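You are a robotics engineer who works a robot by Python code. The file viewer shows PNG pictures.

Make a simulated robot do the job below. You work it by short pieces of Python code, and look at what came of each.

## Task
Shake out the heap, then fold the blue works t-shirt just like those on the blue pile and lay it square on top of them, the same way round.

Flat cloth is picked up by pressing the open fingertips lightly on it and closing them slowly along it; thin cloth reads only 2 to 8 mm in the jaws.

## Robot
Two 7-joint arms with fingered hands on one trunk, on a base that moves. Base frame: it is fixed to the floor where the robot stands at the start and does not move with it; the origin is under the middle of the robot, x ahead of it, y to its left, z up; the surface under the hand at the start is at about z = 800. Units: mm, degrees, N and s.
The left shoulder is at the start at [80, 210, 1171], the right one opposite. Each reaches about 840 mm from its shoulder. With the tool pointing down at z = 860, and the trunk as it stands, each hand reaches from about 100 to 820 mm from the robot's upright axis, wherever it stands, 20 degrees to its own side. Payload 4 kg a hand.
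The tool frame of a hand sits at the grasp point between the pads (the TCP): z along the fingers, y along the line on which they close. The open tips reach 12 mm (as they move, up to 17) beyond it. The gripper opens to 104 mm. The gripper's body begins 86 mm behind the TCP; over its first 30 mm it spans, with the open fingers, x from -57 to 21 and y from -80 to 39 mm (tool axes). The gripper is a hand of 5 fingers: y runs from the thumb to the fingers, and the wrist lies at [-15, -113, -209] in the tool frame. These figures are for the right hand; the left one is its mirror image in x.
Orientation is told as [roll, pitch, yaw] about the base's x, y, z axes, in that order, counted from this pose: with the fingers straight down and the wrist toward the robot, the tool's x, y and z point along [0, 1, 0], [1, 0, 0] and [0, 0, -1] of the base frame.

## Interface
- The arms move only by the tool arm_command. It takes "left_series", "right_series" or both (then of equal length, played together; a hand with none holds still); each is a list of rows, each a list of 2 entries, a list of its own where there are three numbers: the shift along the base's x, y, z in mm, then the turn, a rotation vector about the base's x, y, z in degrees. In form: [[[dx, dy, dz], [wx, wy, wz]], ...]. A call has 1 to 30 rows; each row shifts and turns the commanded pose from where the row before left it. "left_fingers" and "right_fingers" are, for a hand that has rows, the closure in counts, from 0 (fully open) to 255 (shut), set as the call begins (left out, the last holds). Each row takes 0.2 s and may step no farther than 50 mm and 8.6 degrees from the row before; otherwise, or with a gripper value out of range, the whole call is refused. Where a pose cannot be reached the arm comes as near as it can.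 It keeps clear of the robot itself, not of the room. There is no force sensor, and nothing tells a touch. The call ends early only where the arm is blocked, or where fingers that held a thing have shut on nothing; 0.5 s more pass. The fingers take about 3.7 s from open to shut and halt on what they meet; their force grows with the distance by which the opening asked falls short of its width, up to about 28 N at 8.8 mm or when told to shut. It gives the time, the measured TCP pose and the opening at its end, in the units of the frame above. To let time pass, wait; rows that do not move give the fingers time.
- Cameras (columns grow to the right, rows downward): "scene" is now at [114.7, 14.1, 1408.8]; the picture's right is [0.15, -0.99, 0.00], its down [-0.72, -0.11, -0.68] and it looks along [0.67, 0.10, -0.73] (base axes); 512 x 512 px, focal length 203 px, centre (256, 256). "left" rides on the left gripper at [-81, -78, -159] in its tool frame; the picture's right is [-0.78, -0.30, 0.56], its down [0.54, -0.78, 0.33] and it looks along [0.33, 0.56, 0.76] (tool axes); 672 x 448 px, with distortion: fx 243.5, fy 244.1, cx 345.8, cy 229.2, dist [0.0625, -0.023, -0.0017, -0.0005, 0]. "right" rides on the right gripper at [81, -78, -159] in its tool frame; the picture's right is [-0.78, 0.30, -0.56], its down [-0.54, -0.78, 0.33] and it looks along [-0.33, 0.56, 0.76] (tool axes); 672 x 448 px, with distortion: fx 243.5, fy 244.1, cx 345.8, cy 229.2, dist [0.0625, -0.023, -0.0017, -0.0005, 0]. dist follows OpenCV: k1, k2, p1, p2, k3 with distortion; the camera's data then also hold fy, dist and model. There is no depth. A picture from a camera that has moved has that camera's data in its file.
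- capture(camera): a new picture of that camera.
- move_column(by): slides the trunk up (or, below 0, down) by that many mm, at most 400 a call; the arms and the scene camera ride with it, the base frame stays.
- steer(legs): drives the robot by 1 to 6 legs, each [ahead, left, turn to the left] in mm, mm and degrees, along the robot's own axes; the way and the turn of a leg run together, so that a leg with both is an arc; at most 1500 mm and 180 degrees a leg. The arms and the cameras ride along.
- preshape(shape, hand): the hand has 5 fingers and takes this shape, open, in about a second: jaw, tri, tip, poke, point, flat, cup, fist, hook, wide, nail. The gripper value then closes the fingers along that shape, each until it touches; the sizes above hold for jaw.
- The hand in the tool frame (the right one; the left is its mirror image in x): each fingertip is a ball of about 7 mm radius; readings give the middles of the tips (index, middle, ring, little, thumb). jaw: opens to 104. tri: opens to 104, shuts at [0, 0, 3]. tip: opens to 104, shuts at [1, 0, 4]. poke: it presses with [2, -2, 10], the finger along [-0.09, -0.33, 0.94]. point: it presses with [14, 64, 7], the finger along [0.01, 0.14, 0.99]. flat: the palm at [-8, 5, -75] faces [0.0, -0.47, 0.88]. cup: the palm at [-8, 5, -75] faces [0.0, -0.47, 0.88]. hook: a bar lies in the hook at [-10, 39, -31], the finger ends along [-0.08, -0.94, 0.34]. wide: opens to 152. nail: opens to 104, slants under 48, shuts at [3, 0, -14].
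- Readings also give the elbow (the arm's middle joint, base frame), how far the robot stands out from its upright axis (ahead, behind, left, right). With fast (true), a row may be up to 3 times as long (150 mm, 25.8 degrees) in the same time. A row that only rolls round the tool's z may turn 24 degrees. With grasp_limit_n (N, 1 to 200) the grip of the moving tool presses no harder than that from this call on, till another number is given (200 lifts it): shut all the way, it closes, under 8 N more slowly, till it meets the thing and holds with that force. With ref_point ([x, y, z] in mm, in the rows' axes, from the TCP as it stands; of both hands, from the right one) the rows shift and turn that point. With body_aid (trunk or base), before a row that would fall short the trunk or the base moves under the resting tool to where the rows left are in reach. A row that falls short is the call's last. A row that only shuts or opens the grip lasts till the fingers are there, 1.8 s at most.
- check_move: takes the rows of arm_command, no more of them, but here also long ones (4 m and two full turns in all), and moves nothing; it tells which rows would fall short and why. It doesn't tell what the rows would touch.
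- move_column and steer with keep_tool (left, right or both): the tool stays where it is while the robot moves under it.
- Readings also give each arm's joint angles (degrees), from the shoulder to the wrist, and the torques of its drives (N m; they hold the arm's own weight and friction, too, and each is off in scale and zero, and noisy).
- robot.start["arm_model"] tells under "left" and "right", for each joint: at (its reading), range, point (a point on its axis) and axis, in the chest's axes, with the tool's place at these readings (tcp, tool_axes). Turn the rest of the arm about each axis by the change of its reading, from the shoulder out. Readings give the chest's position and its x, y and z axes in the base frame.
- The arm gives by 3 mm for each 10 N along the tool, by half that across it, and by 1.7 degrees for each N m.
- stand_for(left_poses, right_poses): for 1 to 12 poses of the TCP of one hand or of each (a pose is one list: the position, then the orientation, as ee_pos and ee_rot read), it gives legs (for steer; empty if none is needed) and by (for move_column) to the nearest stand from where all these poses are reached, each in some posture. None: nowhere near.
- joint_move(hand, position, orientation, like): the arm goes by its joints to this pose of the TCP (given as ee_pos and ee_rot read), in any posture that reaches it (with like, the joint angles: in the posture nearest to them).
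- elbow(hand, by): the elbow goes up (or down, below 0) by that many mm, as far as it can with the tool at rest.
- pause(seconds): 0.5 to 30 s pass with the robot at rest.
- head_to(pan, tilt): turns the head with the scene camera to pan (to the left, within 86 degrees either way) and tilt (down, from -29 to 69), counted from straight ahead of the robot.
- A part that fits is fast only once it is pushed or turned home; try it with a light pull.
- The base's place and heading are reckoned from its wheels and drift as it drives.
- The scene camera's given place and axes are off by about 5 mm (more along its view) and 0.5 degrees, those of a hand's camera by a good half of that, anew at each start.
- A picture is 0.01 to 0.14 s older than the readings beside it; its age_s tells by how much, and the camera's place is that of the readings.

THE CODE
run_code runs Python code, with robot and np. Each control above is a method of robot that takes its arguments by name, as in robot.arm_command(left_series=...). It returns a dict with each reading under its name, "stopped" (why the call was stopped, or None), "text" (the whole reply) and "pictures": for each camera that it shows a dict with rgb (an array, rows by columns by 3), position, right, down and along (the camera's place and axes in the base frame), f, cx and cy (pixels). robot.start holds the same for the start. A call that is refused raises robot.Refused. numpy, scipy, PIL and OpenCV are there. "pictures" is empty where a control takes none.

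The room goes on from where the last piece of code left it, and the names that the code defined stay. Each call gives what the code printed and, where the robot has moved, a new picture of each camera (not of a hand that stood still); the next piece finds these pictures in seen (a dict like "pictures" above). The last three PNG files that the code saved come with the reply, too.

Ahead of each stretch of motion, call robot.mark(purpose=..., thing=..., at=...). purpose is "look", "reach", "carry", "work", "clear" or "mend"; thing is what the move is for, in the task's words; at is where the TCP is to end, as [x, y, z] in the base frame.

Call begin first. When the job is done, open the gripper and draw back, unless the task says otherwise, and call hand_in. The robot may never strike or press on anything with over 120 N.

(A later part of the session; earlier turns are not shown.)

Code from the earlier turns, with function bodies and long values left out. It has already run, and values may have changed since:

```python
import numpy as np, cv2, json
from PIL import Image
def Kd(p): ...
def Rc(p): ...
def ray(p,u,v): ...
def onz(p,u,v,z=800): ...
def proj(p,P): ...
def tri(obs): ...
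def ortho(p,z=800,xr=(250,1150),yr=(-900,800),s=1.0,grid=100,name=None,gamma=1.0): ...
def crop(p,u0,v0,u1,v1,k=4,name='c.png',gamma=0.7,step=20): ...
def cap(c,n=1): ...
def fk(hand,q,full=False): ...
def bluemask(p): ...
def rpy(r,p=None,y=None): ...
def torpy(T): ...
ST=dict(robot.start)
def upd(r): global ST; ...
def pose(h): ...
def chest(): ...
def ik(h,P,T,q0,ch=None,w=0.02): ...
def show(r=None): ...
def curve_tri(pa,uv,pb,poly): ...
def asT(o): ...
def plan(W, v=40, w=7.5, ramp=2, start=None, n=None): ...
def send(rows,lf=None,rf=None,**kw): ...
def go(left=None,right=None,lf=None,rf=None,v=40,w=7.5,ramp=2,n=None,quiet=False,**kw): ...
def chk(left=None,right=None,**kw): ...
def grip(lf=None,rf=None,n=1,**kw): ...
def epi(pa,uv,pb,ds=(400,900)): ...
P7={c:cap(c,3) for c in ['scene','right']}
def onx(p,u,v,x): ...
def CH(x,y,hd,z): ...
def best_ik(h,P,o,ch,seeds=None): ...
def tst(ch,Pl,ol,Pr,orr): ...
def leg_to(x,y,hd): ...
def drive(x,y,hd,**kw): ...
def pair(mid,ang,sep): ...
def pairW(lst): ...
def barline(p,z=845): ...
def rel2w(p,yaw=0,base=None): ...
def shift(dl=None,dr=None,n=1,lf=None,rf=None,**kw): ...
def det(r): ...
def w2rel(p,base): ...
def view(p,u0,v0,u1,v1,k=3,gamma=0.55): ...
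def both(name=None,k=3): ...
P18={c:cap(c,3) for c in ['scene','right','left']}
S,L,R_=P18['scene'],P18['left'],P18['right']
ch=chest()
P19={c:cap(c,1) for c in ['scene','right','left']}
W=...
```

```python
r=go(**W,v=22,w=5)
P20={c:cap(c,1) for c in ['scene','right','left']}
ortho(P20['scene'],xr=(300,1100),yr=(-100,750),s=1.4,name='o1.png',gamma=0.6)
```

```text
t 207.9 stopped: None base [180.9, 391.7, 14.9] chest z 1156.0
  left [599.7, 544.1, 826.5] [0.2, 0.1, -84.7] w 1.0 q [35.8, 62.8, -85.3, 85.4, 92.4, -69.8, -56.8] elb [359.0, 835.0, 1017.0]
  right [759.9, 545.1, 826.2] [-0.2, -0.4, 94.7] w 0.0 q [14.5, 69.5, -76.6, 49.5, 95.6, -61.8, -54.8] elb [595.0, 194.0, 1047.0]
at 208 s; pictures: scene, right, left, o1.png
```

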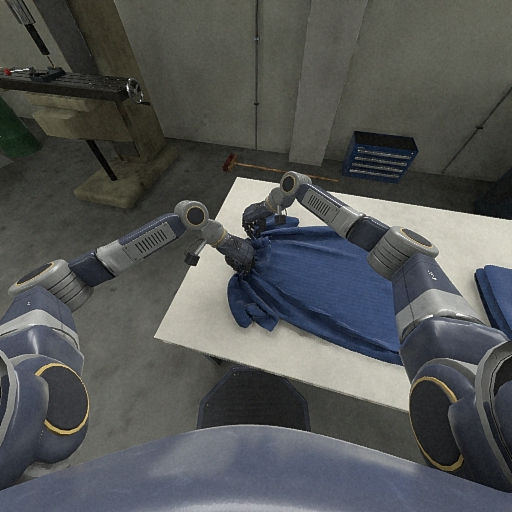

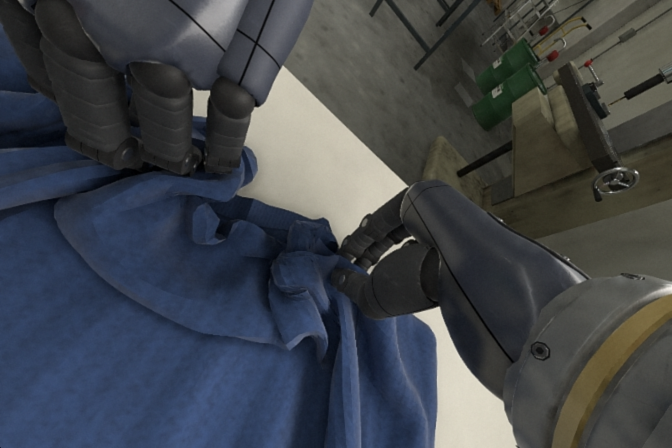

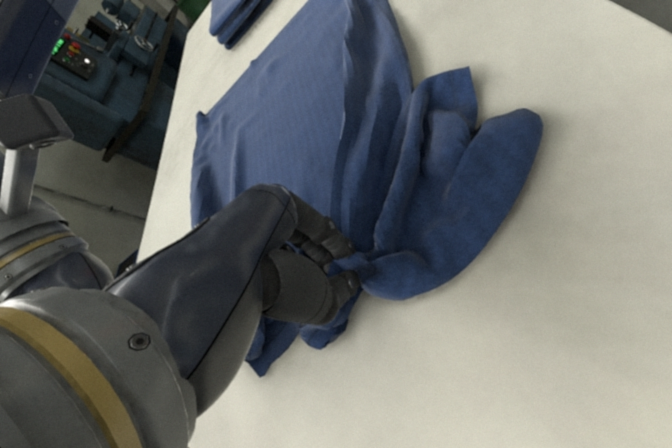

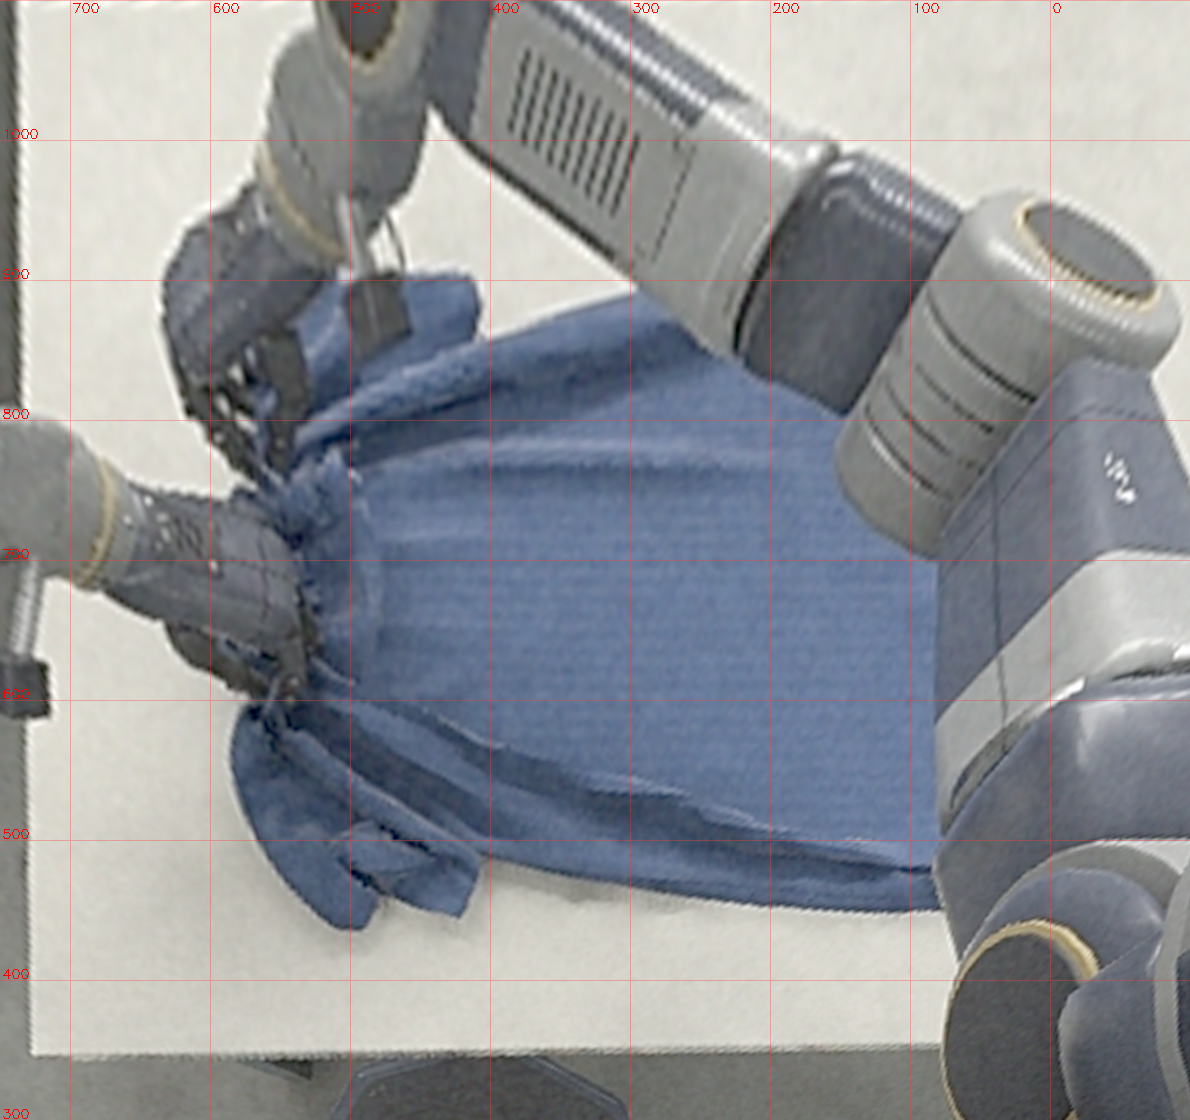

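```python
r=go(left=[([590,546,819],[0,0,-84]),([524,556,819],[0,0,-72])],right=[([770,547,819],[0,0,92]),([850,560,819],[-5,0,70])],v=12,w=4)
P21={c:cap(c,1) for c in ['scene','right','left']}
ortho(P21['scene'],xr=(300,1100),yr=(-100,750),s=1.4,name='o1.png',gamma=0.6)
```

```text
t 210.4 stopped: None base [180.9, 391.7, 14.9] chest z 1156.5
  left [524.3, 556.8, 819.0] [0.0, 0.1, -72.0] w 1.0 q [55.1, 57.7, -96.1, 106.9, 79.6, -64.1, -39.1] elb [274.0, 862.0, 998.1]
  right [849.9, 560.9, 819.7] [-4.8, 0.0, 70.5] w 0.0 q [5.8, 73.0, -78.3, 33.9, 88.1, -48.1, -36.9] elb [601.0, 237.0, 1065.0]
at 211 s; pictures: scene, right, left, o1.png
```

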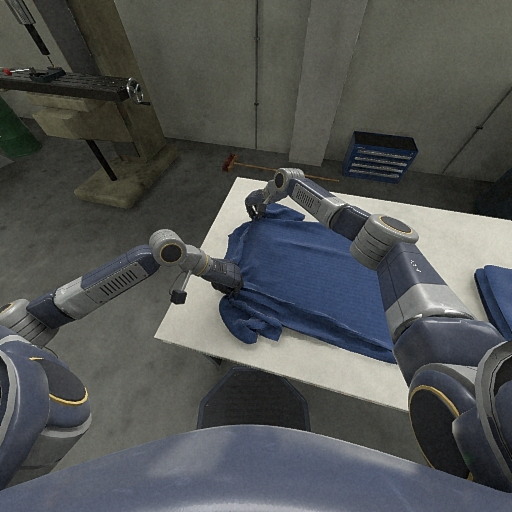

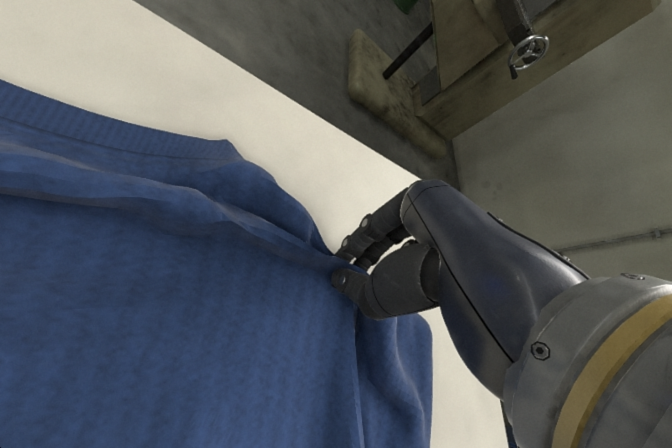

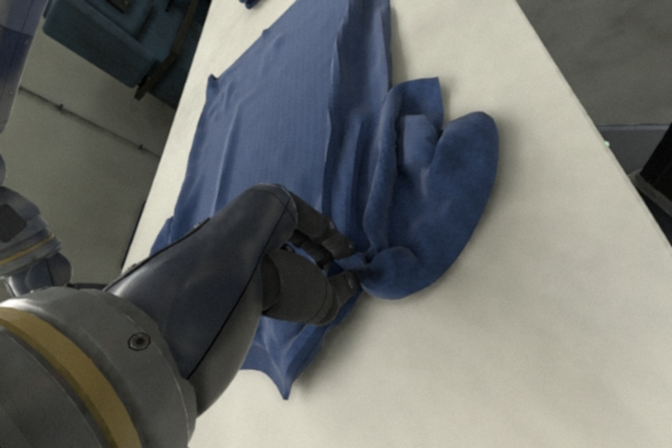

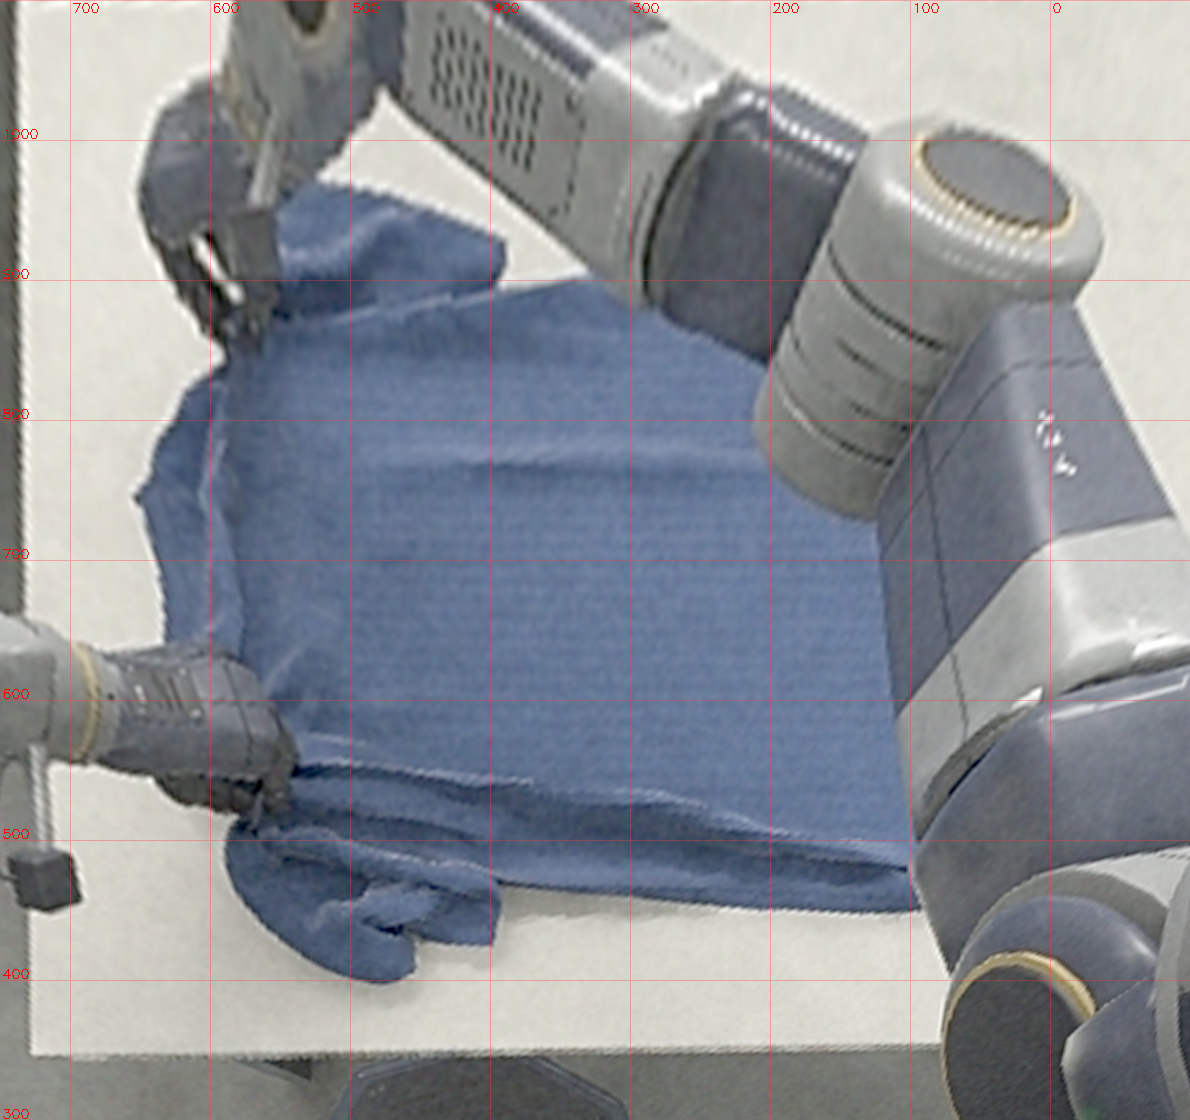

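```python
robot.mark(purpose='clear',thing='shoulders of the t-shirt',at=[850,580,900])
r=shift([0,0,-3],[0,0,-3],n=1,lf=60,rf=60); r=grip(lf=60,rf=60,n=2); det(r); both('a.png')
P21={c:cap(c,1) for c in ['scene','right','left']}
ortho(P21['scene'],xr=(300,1100),yr=(250,750),s=1.4,name='o1.png',gamma=0.6)
```

```text
left [524.4, 556.5, 816.1] [-0.1, 0.1, -72.0] 80.2 [[-5.9, 47.0, 4.3], [10.3, 46.8, 4.2], [28.4, 46.7, -0.1], [42.2, 44.9, -13.6], [0.1, -48.2, 3.3]] [-0.31, 7.48, 3.89, 3.11, 0.53, 0.68, 0.0]
right [849.8, 560.8, 815.9] [-4.8, 0.0, 70.5] 79.9 [[6.1, 47.2, 4.0], [-10.7, 47.3, 4.2], [-28.3, 48.3, -0.4], [-42.0, 48.4, -13.9], [0.3, -48.0, 3.4]] [-0.03, 15.78, 2.45, 2.39, 0.3, 0.68, -0.05]
at 212 s; pictures: scene, right, left, a.png, o1.png
```

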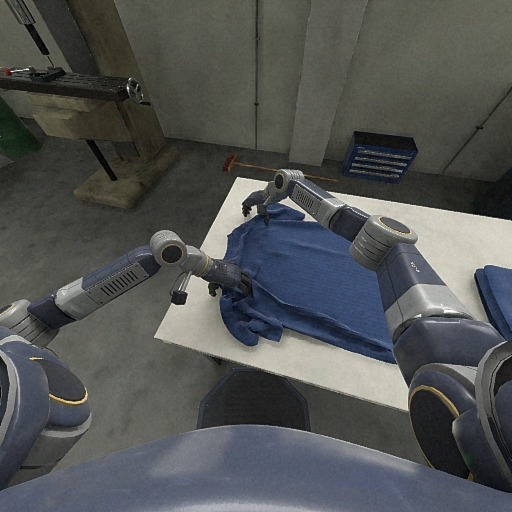

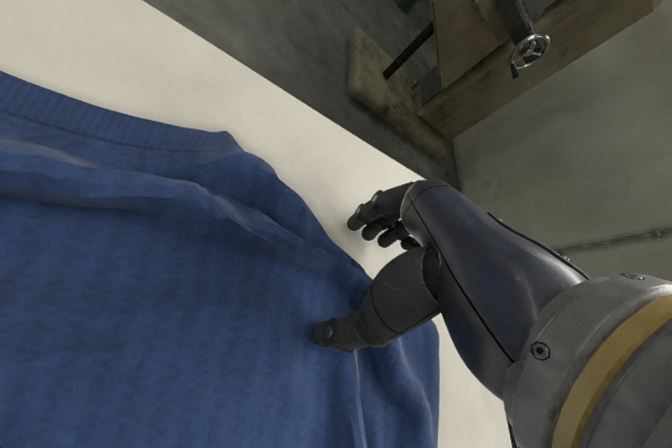

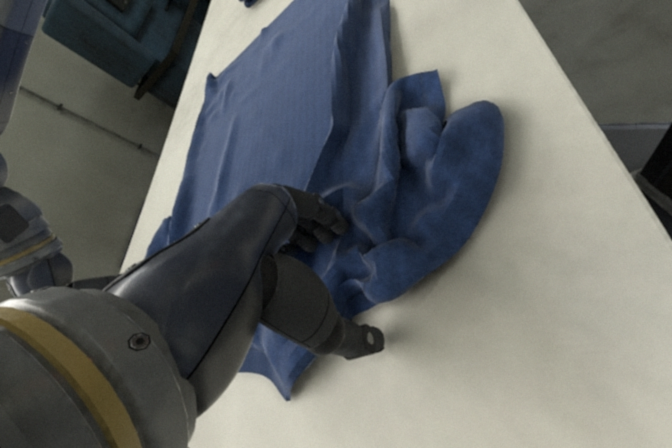

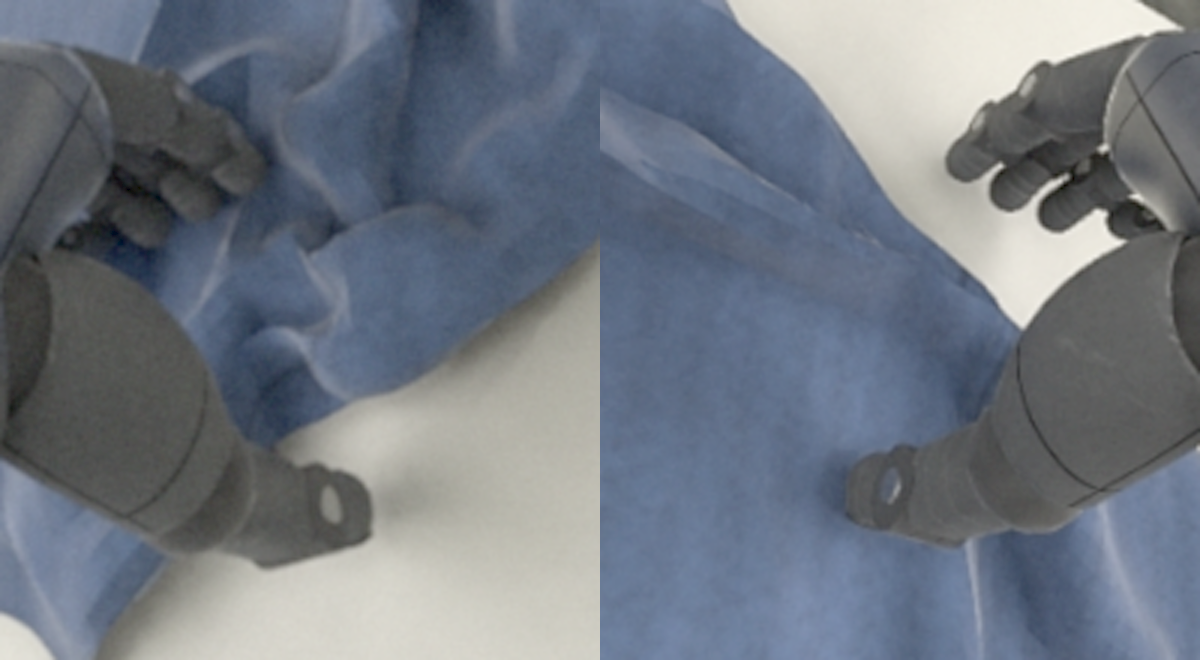

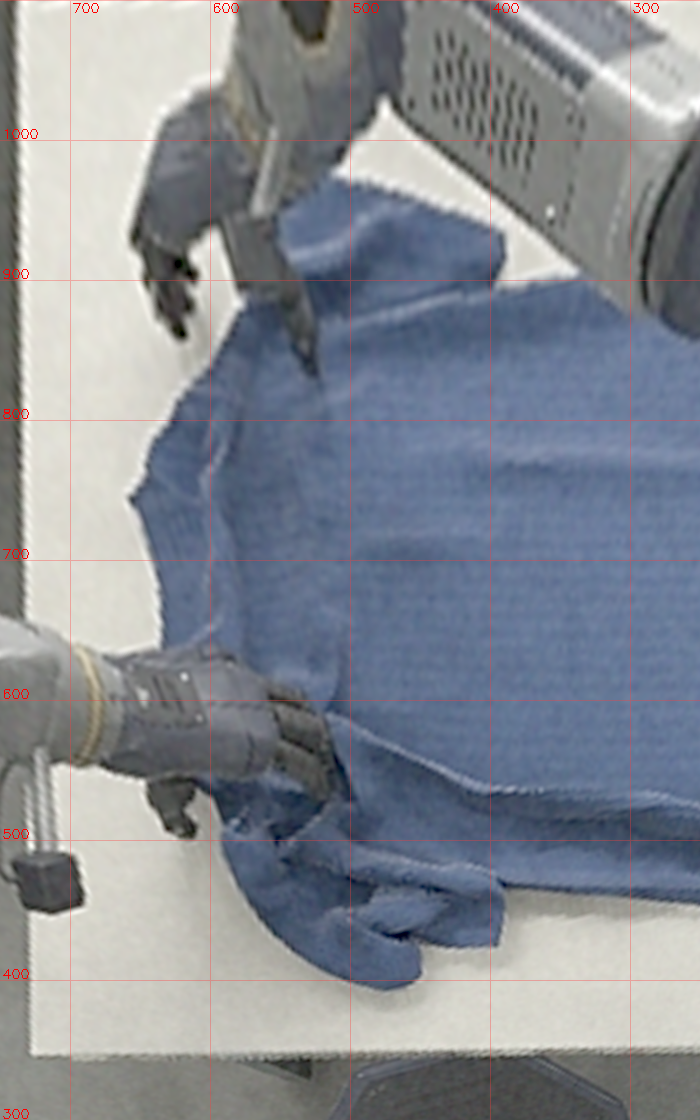

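```python
ortho(P21['right'],z=805,xr=(620,1020),yr=(380,750),s=2.4,grid=50,name='o2.png',gamma=0.55)
ortho(P21['left'],z=805,xr=(350,750),yr=(330,700),s=2.4,grid=50,name='o3.png',gamma=0.55)
```

```text
at 212 s; pictures: o2.png, o3.png
```

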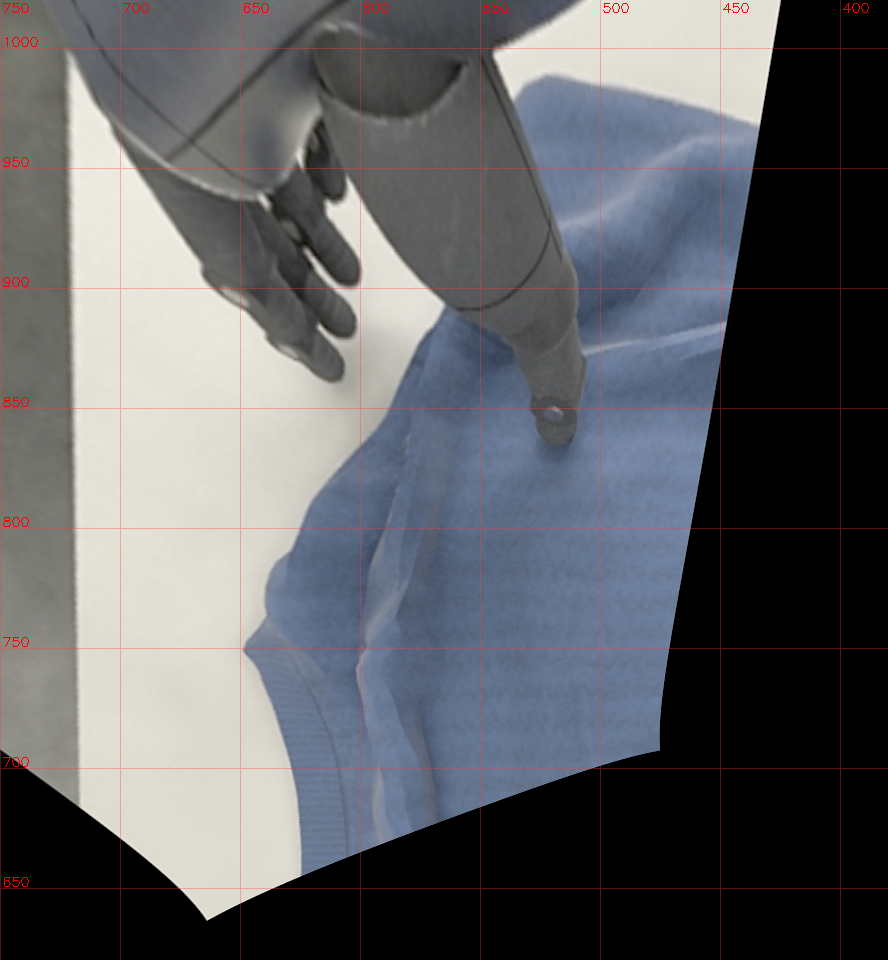

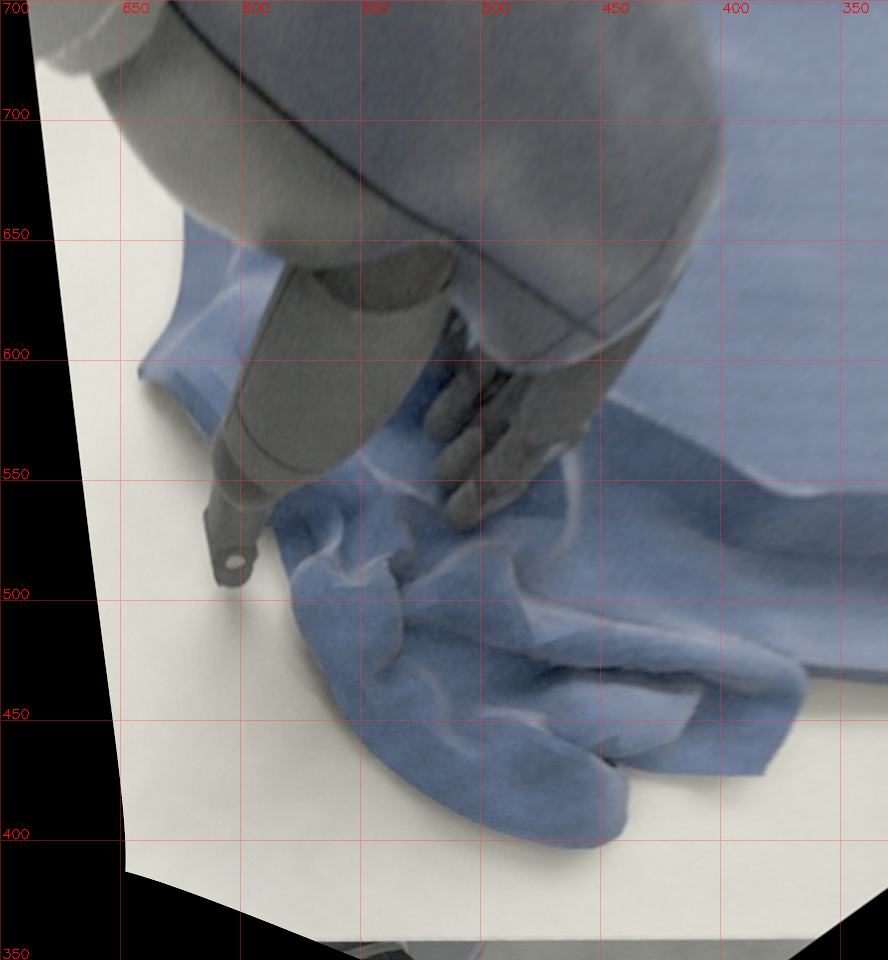

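```python
robot.mark(purpose='work',thing='smooth the shoulders of the t-shirt',at=[856,618,812])
r=go(left=[([524,560,850],[0,0,-72]),([524,573,848],[0,0,-72])],right=[([848,565,850],[-4,0,68]),([843,580,848],[-2,0,66])],v=10,ramp=1,lf=60,rf=60,quiet=True)
r=grip(lf=235,rf=235,n=2)
r=go(left=[([524,573,811.5],[0,0,-72])],right=[([843,580,811.5],[-2,0,66])],v=14,ramp=1,quiet=True); det(r); a=both()
r=shift([-20,38,0],[12,36,0],n=5); det(r); b=both()
Image.fromarray(np.vstack([a,b])).save('a.png')
P22={c:cap(c,1) for c in ['scene','right','left']}
ortho(P22['scene'],xr=(300,1100),yr=(-100,750),s=1.4,name='o1.png',gamma=0.6)
```

```text
left [523.5, 573.1, 813.2] [0.0, 0.0, -71.9] 8.2 [[-6.6, 10.6, 3.9], [11.0, 11.0, 3.7], [28.0, 10.4, -0.4], [43.0, 13.5, -11.6], [0.4, -12.2, 3.2]] [-0.87, 7.1, 2.87, 2.18, 0.32, 0.4, -0.01]
right [842.8, 579.6, 813.9] [-2.0, -0.1, 65.9] 8.8 [[5.9, 11.0, 3.9], [-11.0, 11.2, 4.2], [-28.5, 12.0, 0.1], [-42.4, 13.0, -12.1], [0.0, -12.7, 2.9]] [-0.37, 13.51, 1.64, 1.46, 0.14, 0.43, -0.14]
left [503.9, 610.0, 813.3] [0.0, -0.3, -71.9] 8.5 [[-6.6, 10.6, 3.9], [11.0, 11.0, 3.7], [28.0, 10.4, -0.4], [43.0, 13.5, -11.6], [0.4, -12.2, 3.2]] [0.49, 8.25, 2.42, 1.9, -0.02, -0.17, 0.0]
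right [855.3, 615.7, 814.6] [-2.0, 0.0, 65.9] 6.5 [[5.9, 11.0, 3.9], [-11.0, 11.2, 4.2], [-28.5, 12.0, 0.1], [-42.4, 13.0, -12.1], [-0.1, -12.7, 3.6]] [-0.77, 13.86, 0.05, 1.64, 0.27, 0.41, -0.12]
at 219 s; pictures: scene, right, left, a.png, o1.png
```

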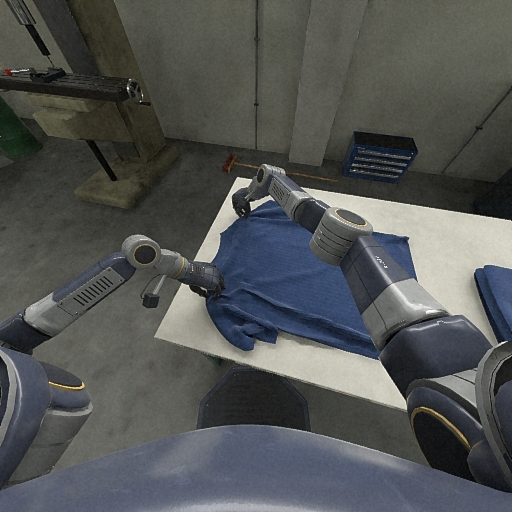

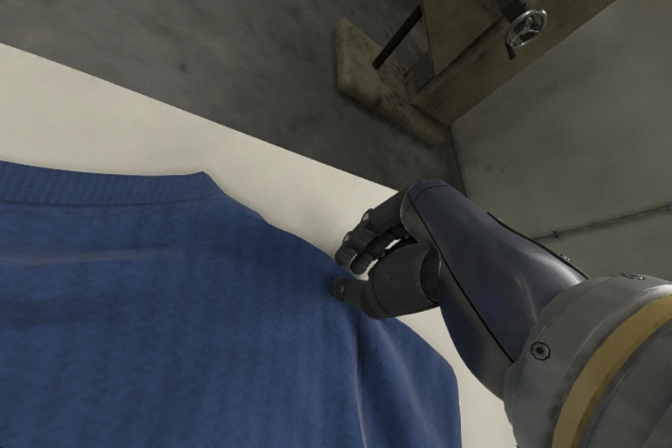

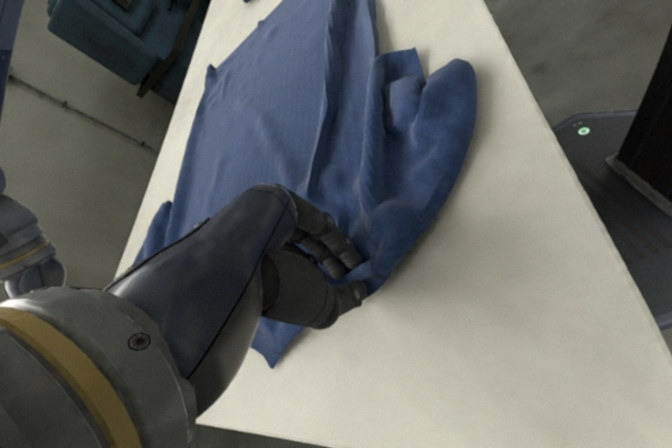

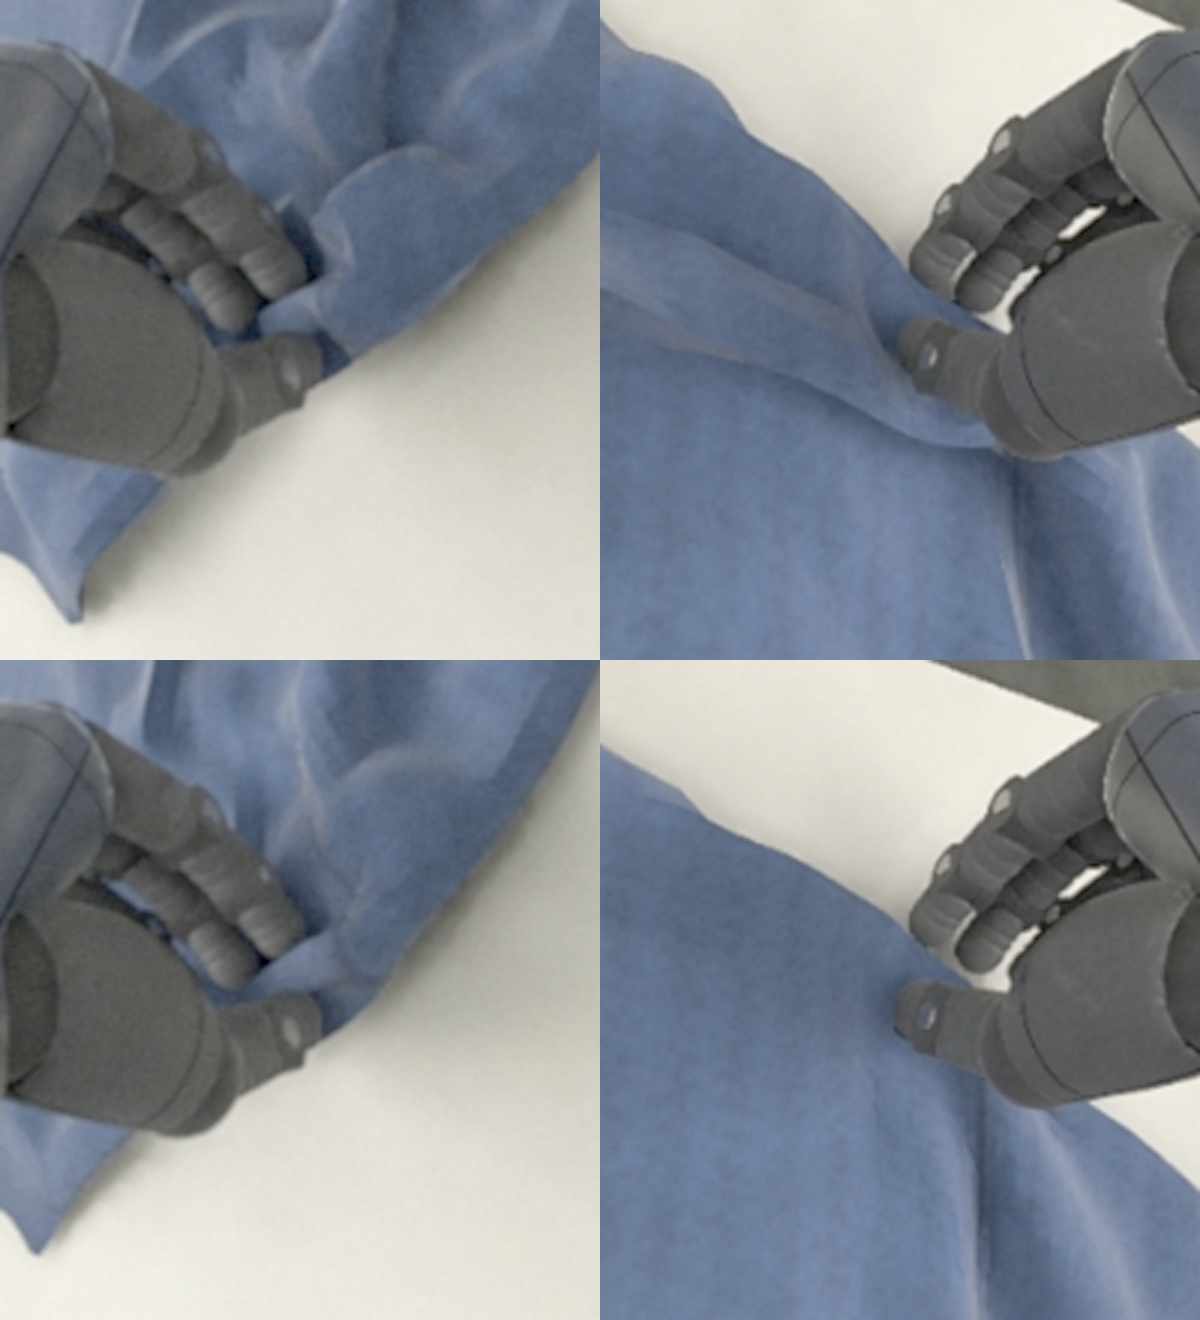

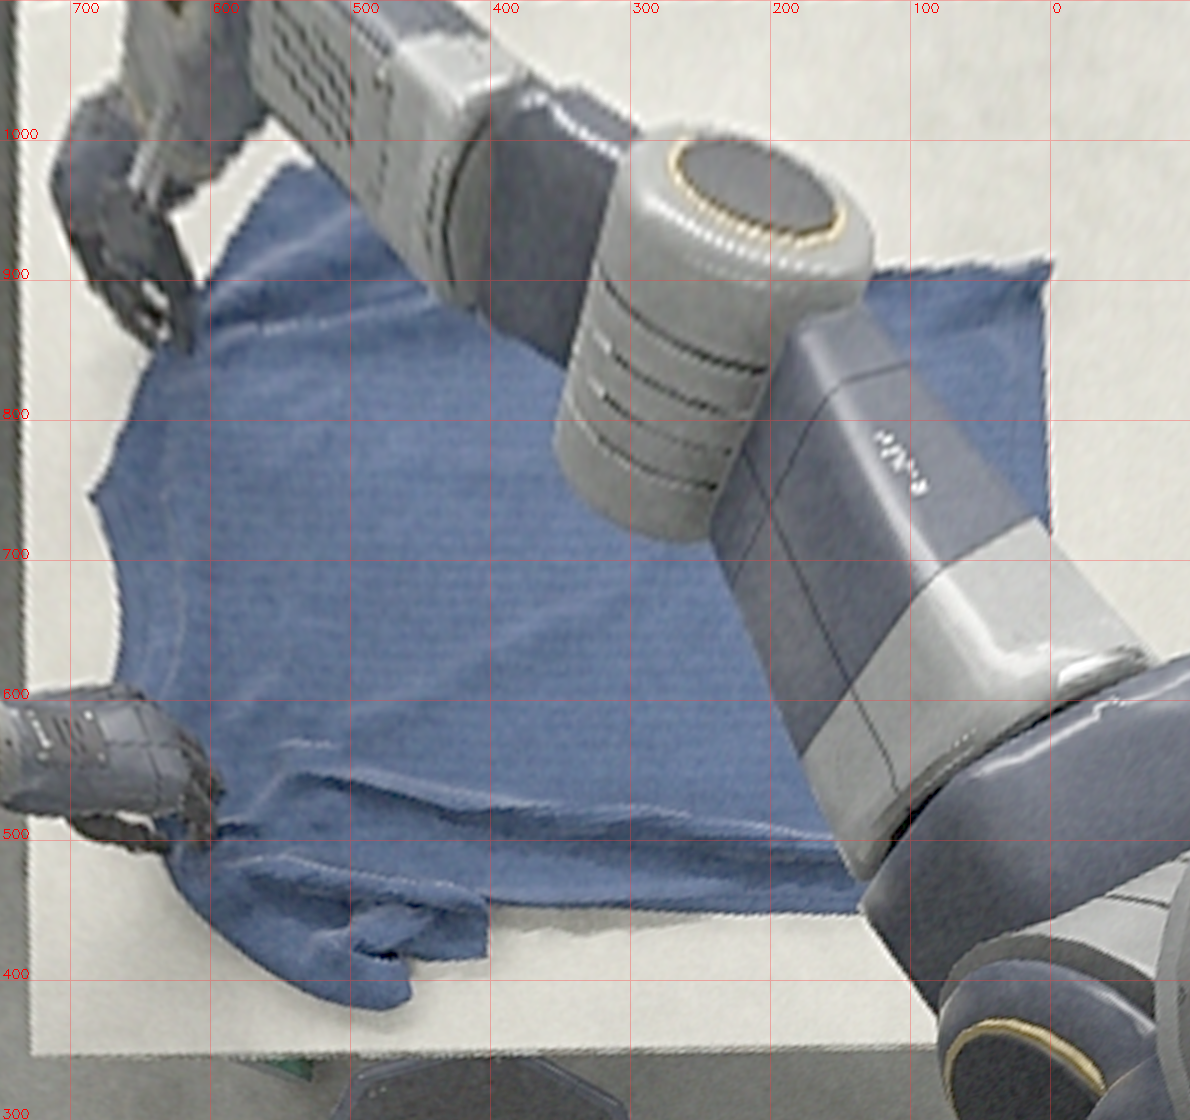

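```python
L=P19['left']; B=(180.9,391.7,14.9)
for uv in [(508,329),(553,386),(605,367)]: print(uv,np.round(w2rel(onz(L,*uv,211),B)))
def onplane_rel(p,u,v,B,ax,val):
    r=ray(p,u,v); o=np.array(w2rel(p['position'],B)); d=np.array(w2rel(np.array(p['position'])+r,B))-o
    return np.round(o+d*(val-o[ax])/d[ax])
a=w2rel(onz(L,508,329,211),B)
print(onplane_rel(L,671,139,B,1,a[1]),onplane_rel(L,671,139,B,0,a[0]))
crop(P7['right'],0,150,120,330,5,'c1.png',gamma=0.5) if False else None
r=robot.stand_for(left_poses=[[[1000,520,812],[0,0,0]]],right_poses=[[[880,20,812],[0,0,0]]]); print(r['text'])
for b in [(230,300,0,1156),(250,300,0,1120),(270,300,0,1156)]:
    ch=CH(*b); print(b)
    tst(ch,[990,500,811],[0,0,0],[890,30,811],[0,0,0])
    tst(ch,[990,500,811],[0,0,-40],[890,30,811],[0,0,60])
    tst(ch,[570,500,830],[0,0,0],[700,30,830],[0,0,90])
```

```text
(508, 329) [-79. -92. 211.]
(553, 386) [-85.  80. 211.]
(605, 367) [-246.   81.  211.]
[-101.  -92.  915.] [-79. -82. 929.]
Traceback (most recent call last):
  File "code72", line 10, in <module>
    r=robot.stand_for(left_poses=[[[1000,520,812],[0,0,0]]],right_poses=[[[880,20,812],[0,0,0]]]); print(r['text'])
Refused: a pose must be a list of 6 entries
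at 219 s; pictures: none, as the robot has not moved
```

```python
for b in [(260,300,0,1156),(290,300,0,1156)]:
    ch=CH(*b); print(b)
    tst(ch,[990,500,811],[0,0,0],[890,30,811],[0,0,0])
    tst(ch,[990,500,811],[0,0,-40],[890,30,811],[0,0,60])
    tst(ch,[570,500,830],[0,0,-30],[700,30,830],[0,0,80])
```

```text
(260, 300, 0, 1156)
 L [990, 500, 811] [0, 0, 0] [ 15.8  62.7 -50.8  38.4  34.  -53.6  16.1] err 0.0 elb [ 587.  596. 1008.]
 R [890, 30, 811] [0, 0, 0] [ 40.5  48.6 -56.7  71.7  30.8 -64.7  14.5] err 0.0 elb [495. -65. 949.]
 L [990, 500, 811] [0, 0, -40] [ 11.6  72.7 -46.6  11.2  74.8 -55.9 -55. ] err 0.0 elb [ 614.  581. 1055.]
 R [890, 30, 811] [0, 0, 60] [ 30.5  58.9 -36.9  40.4  65.4 -79.1 -69.9] err 0.0 elb [549. -47. 987.]
 L [570, 500, 830] [0, 0, -30] [ 20.6 -15.5   2.5 135.2  29.4 -94.6 -43.7] err 0.0 elb [248. 474. 873.]
 R [700, 30, 830] [0, 0, 80] [ 65.7  46.5 -63.6  85.9  78.5 -95.4 -70.5] err 0.0 elb [ 412. -110.  943.]
(290, 300, 0, 1156)
 L [990, 500, 811] [0, 0, 0] [ 21.6  57.9 -53.5  51.   31.1 -58.2  20.2] err 0.0 elb [595. 616. 988.]
 R [890, 30, 811] [0, 0, 0] [ 45.7  44.6 -58.9  79.8  28.9 -67.6  15. ] err 0.0 elb [500. -68. 935.]
 L [990, 500, 811] [0, 0, -40] [ 18.2  62.7 -38.3  32.8  58.8 -61.6 -45.2] err 0.0 elb [ 613.  602. 1006.]
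 R [890, 30, 811] [0, 0, 60] [ 36.5  54.  -41.1  52.   65.8 -81.  -65.7] err 0.0 elb [551. -60. 967.]
 L [570, 500, 830] [0, 0, -30] [ 20.3 -23.3   6.8 139.3  32.6 -92.6 -47.4] err 0.0 elb [243. 460. 888.]
 R [700, 30, 830] [0, 0, 80] [ 72.6  44.3 -67.6  92.4  78.7 -96.5 -69.6] err 0.0 elb [ 414. -111.  936.]
at 219 s; pictures: none, as the robot has not moved
```

```python
robot.mark(purpose='reach',thing='far sleeve and far hem corner of the t-shirt',at=[980,500,812])
h=ST['robot x, y, heading'][2]
r=go(left=[([505,612,870],[0,0,-65]),(rel2w([620,260,930]),[0,0,h-10])],right=[([853,610,870],[0,0,62]),(rel2w([600,-320,930]),[0,0,h+10])],v=42,lf=0,rf=0)
r=drive(270,300,0.7)
P23={c:cap(c,4) for c in ['scene','right','left']}
ortho(P23['scene'],xr=(300,1100),yr=(-200,750),s=1.4,name='o1.png',gamma=0.6)
ortho(P23['left'],z=803,xr=(700,1100),yr=(250,700),s=2.4,grid=50,name='o2.png',gamma=0.55)
ortho(P23['right'],z=803,xr=(700,1100),yr=(-100,350),s=2.4,grid=50,name='o3.png',gamma=0.55)
```

```text
t 222.6 stopped: None base [180.9, 391.7, 14.9] chest z 1155.8
  left [713.2, 803.1, 928.0] [0.1, 0.3, 4.9] w 96.2 q [49.3, 75.4, -75.4, 79.6, 61.9, -65.9, 17.7] elb [314.0, 885.0, 1075.0]
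  right [842.7, 236.3, 927.0] [0.4, -0.3, 24.9] w 95.5 q [60.9, 84.2, -87.2, 81.4, 76.4, -55.1, 12.8] elb [509.0, -17.0, 1125.0]
t 224.7 stopped: None base [277.1, 302.0, 1.2] chest z 1155.9
  left [887.9, 571.5, 928.3] [0.1, 0.3, -9.2] w 96.2 q [49.3, 75.4, -75.4, 79.6, 61.9, -65.9, 17.7] elb [520.0, 748.0, 1076.0]
  right [875.5, -9.5, 927.2] [0.2, 0.0, 10.8] w 95.5 q [60.7, 84.4, -87.2, 81.3, 76.4, -55.5, 13.0] elb [492.0, -174.0, 1126.0]
at 229 s; pictures: scene, right, left, o1.png, o2.png, o3.png
```

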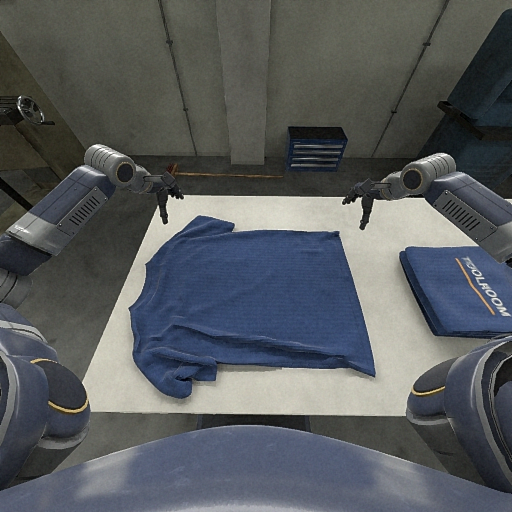

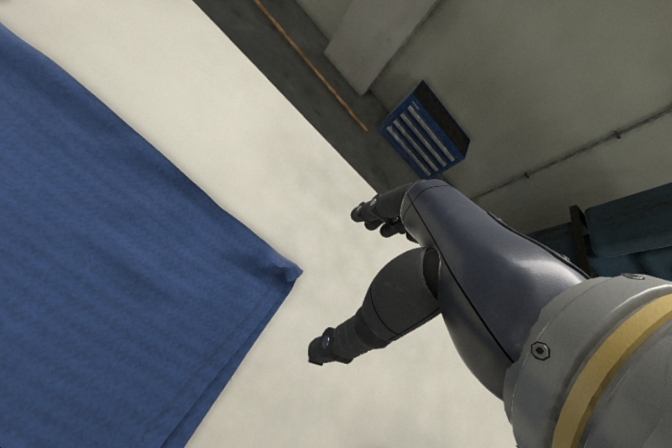

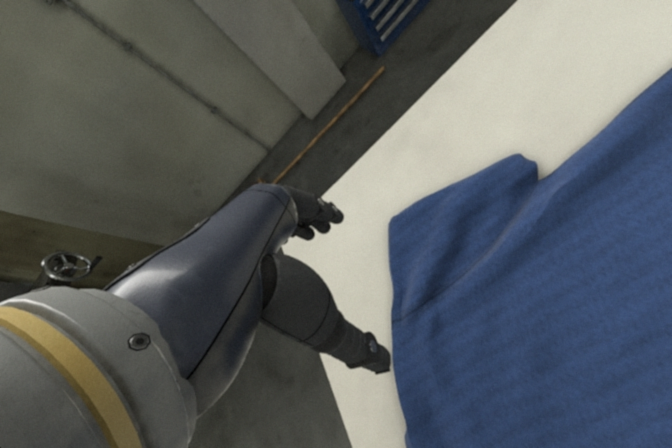

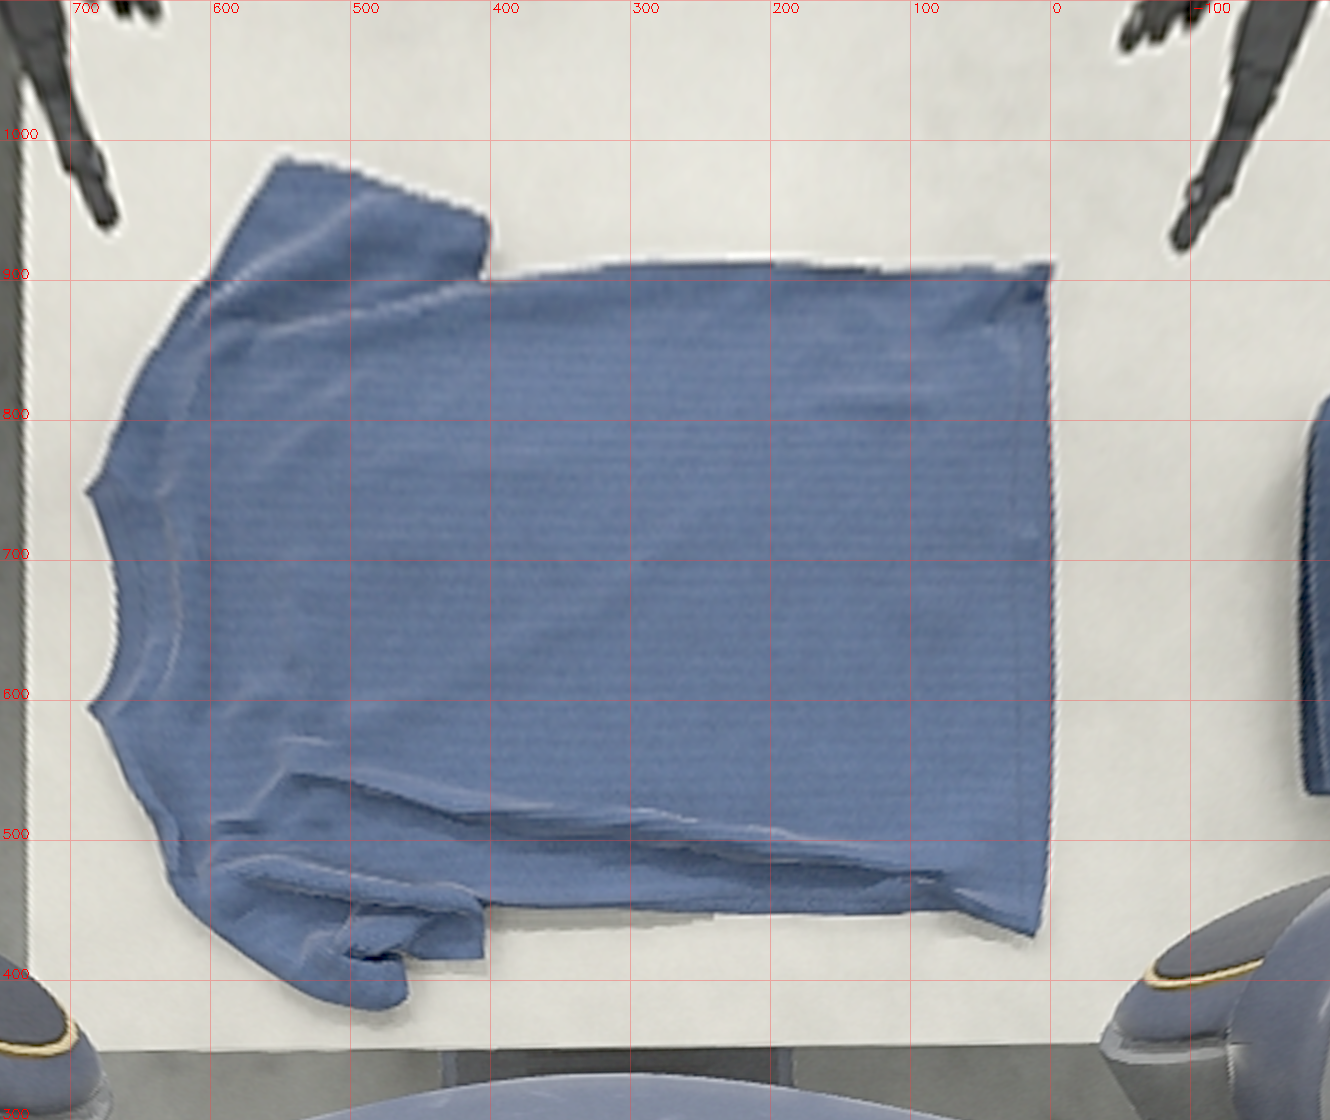

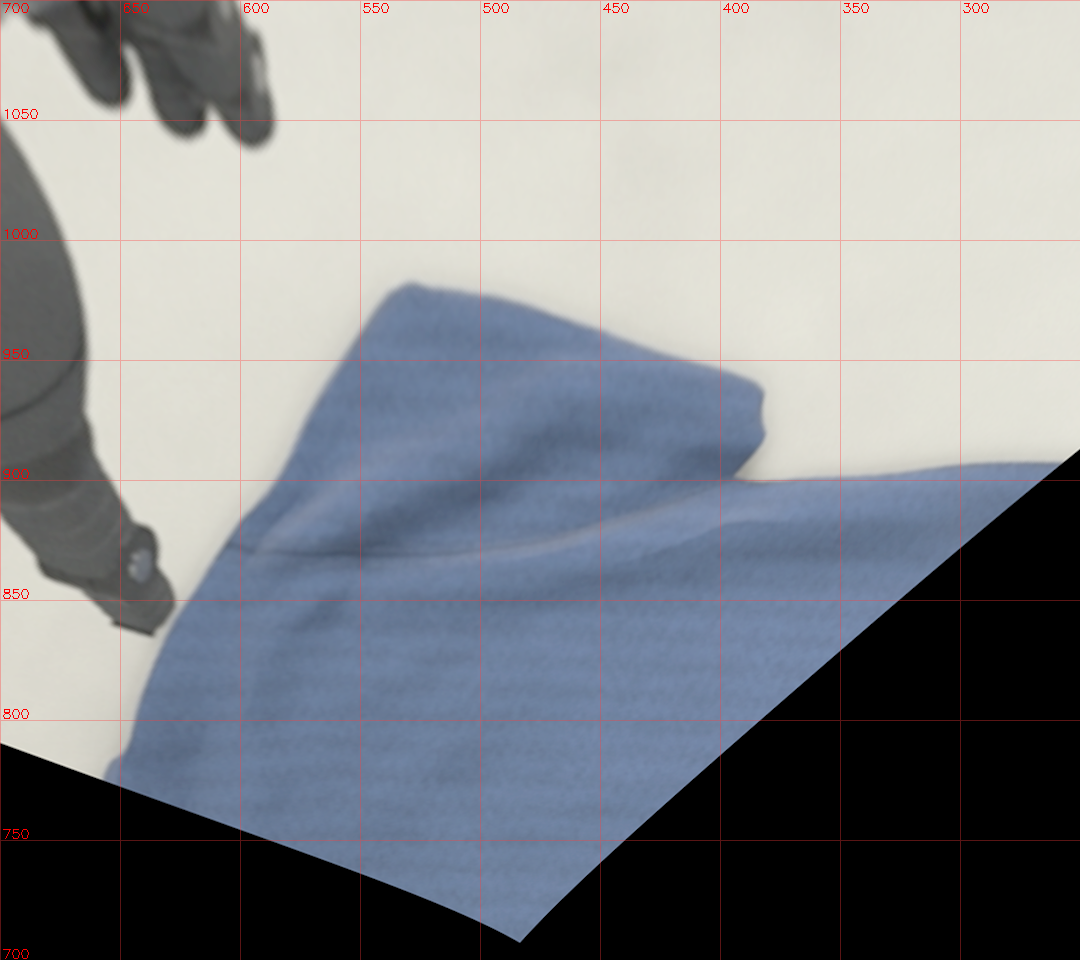

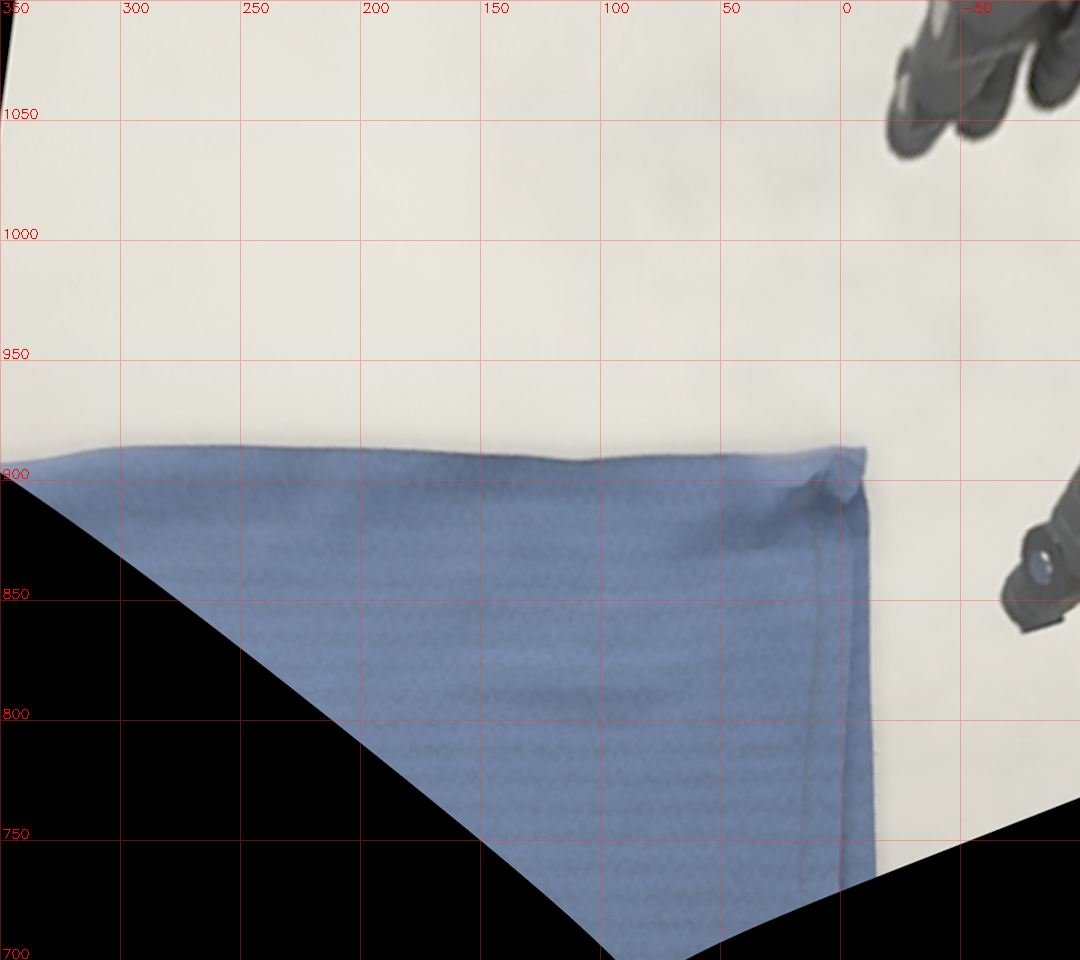

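```python
P23['left']=cap('left',8)
crop(P23['left'],370,130,570,350,6,'c1.png',gamma=0.5)
crop(cap('scene',6),120,310,240,410,10,'c2.png',gamma=0.5,step=10)
crop(P22['left'],340,30,500,300,4,'c3.png',gamma=0.45)
```

```text
at 238 s; pictures: c1.png, c2.png, c3.png
```

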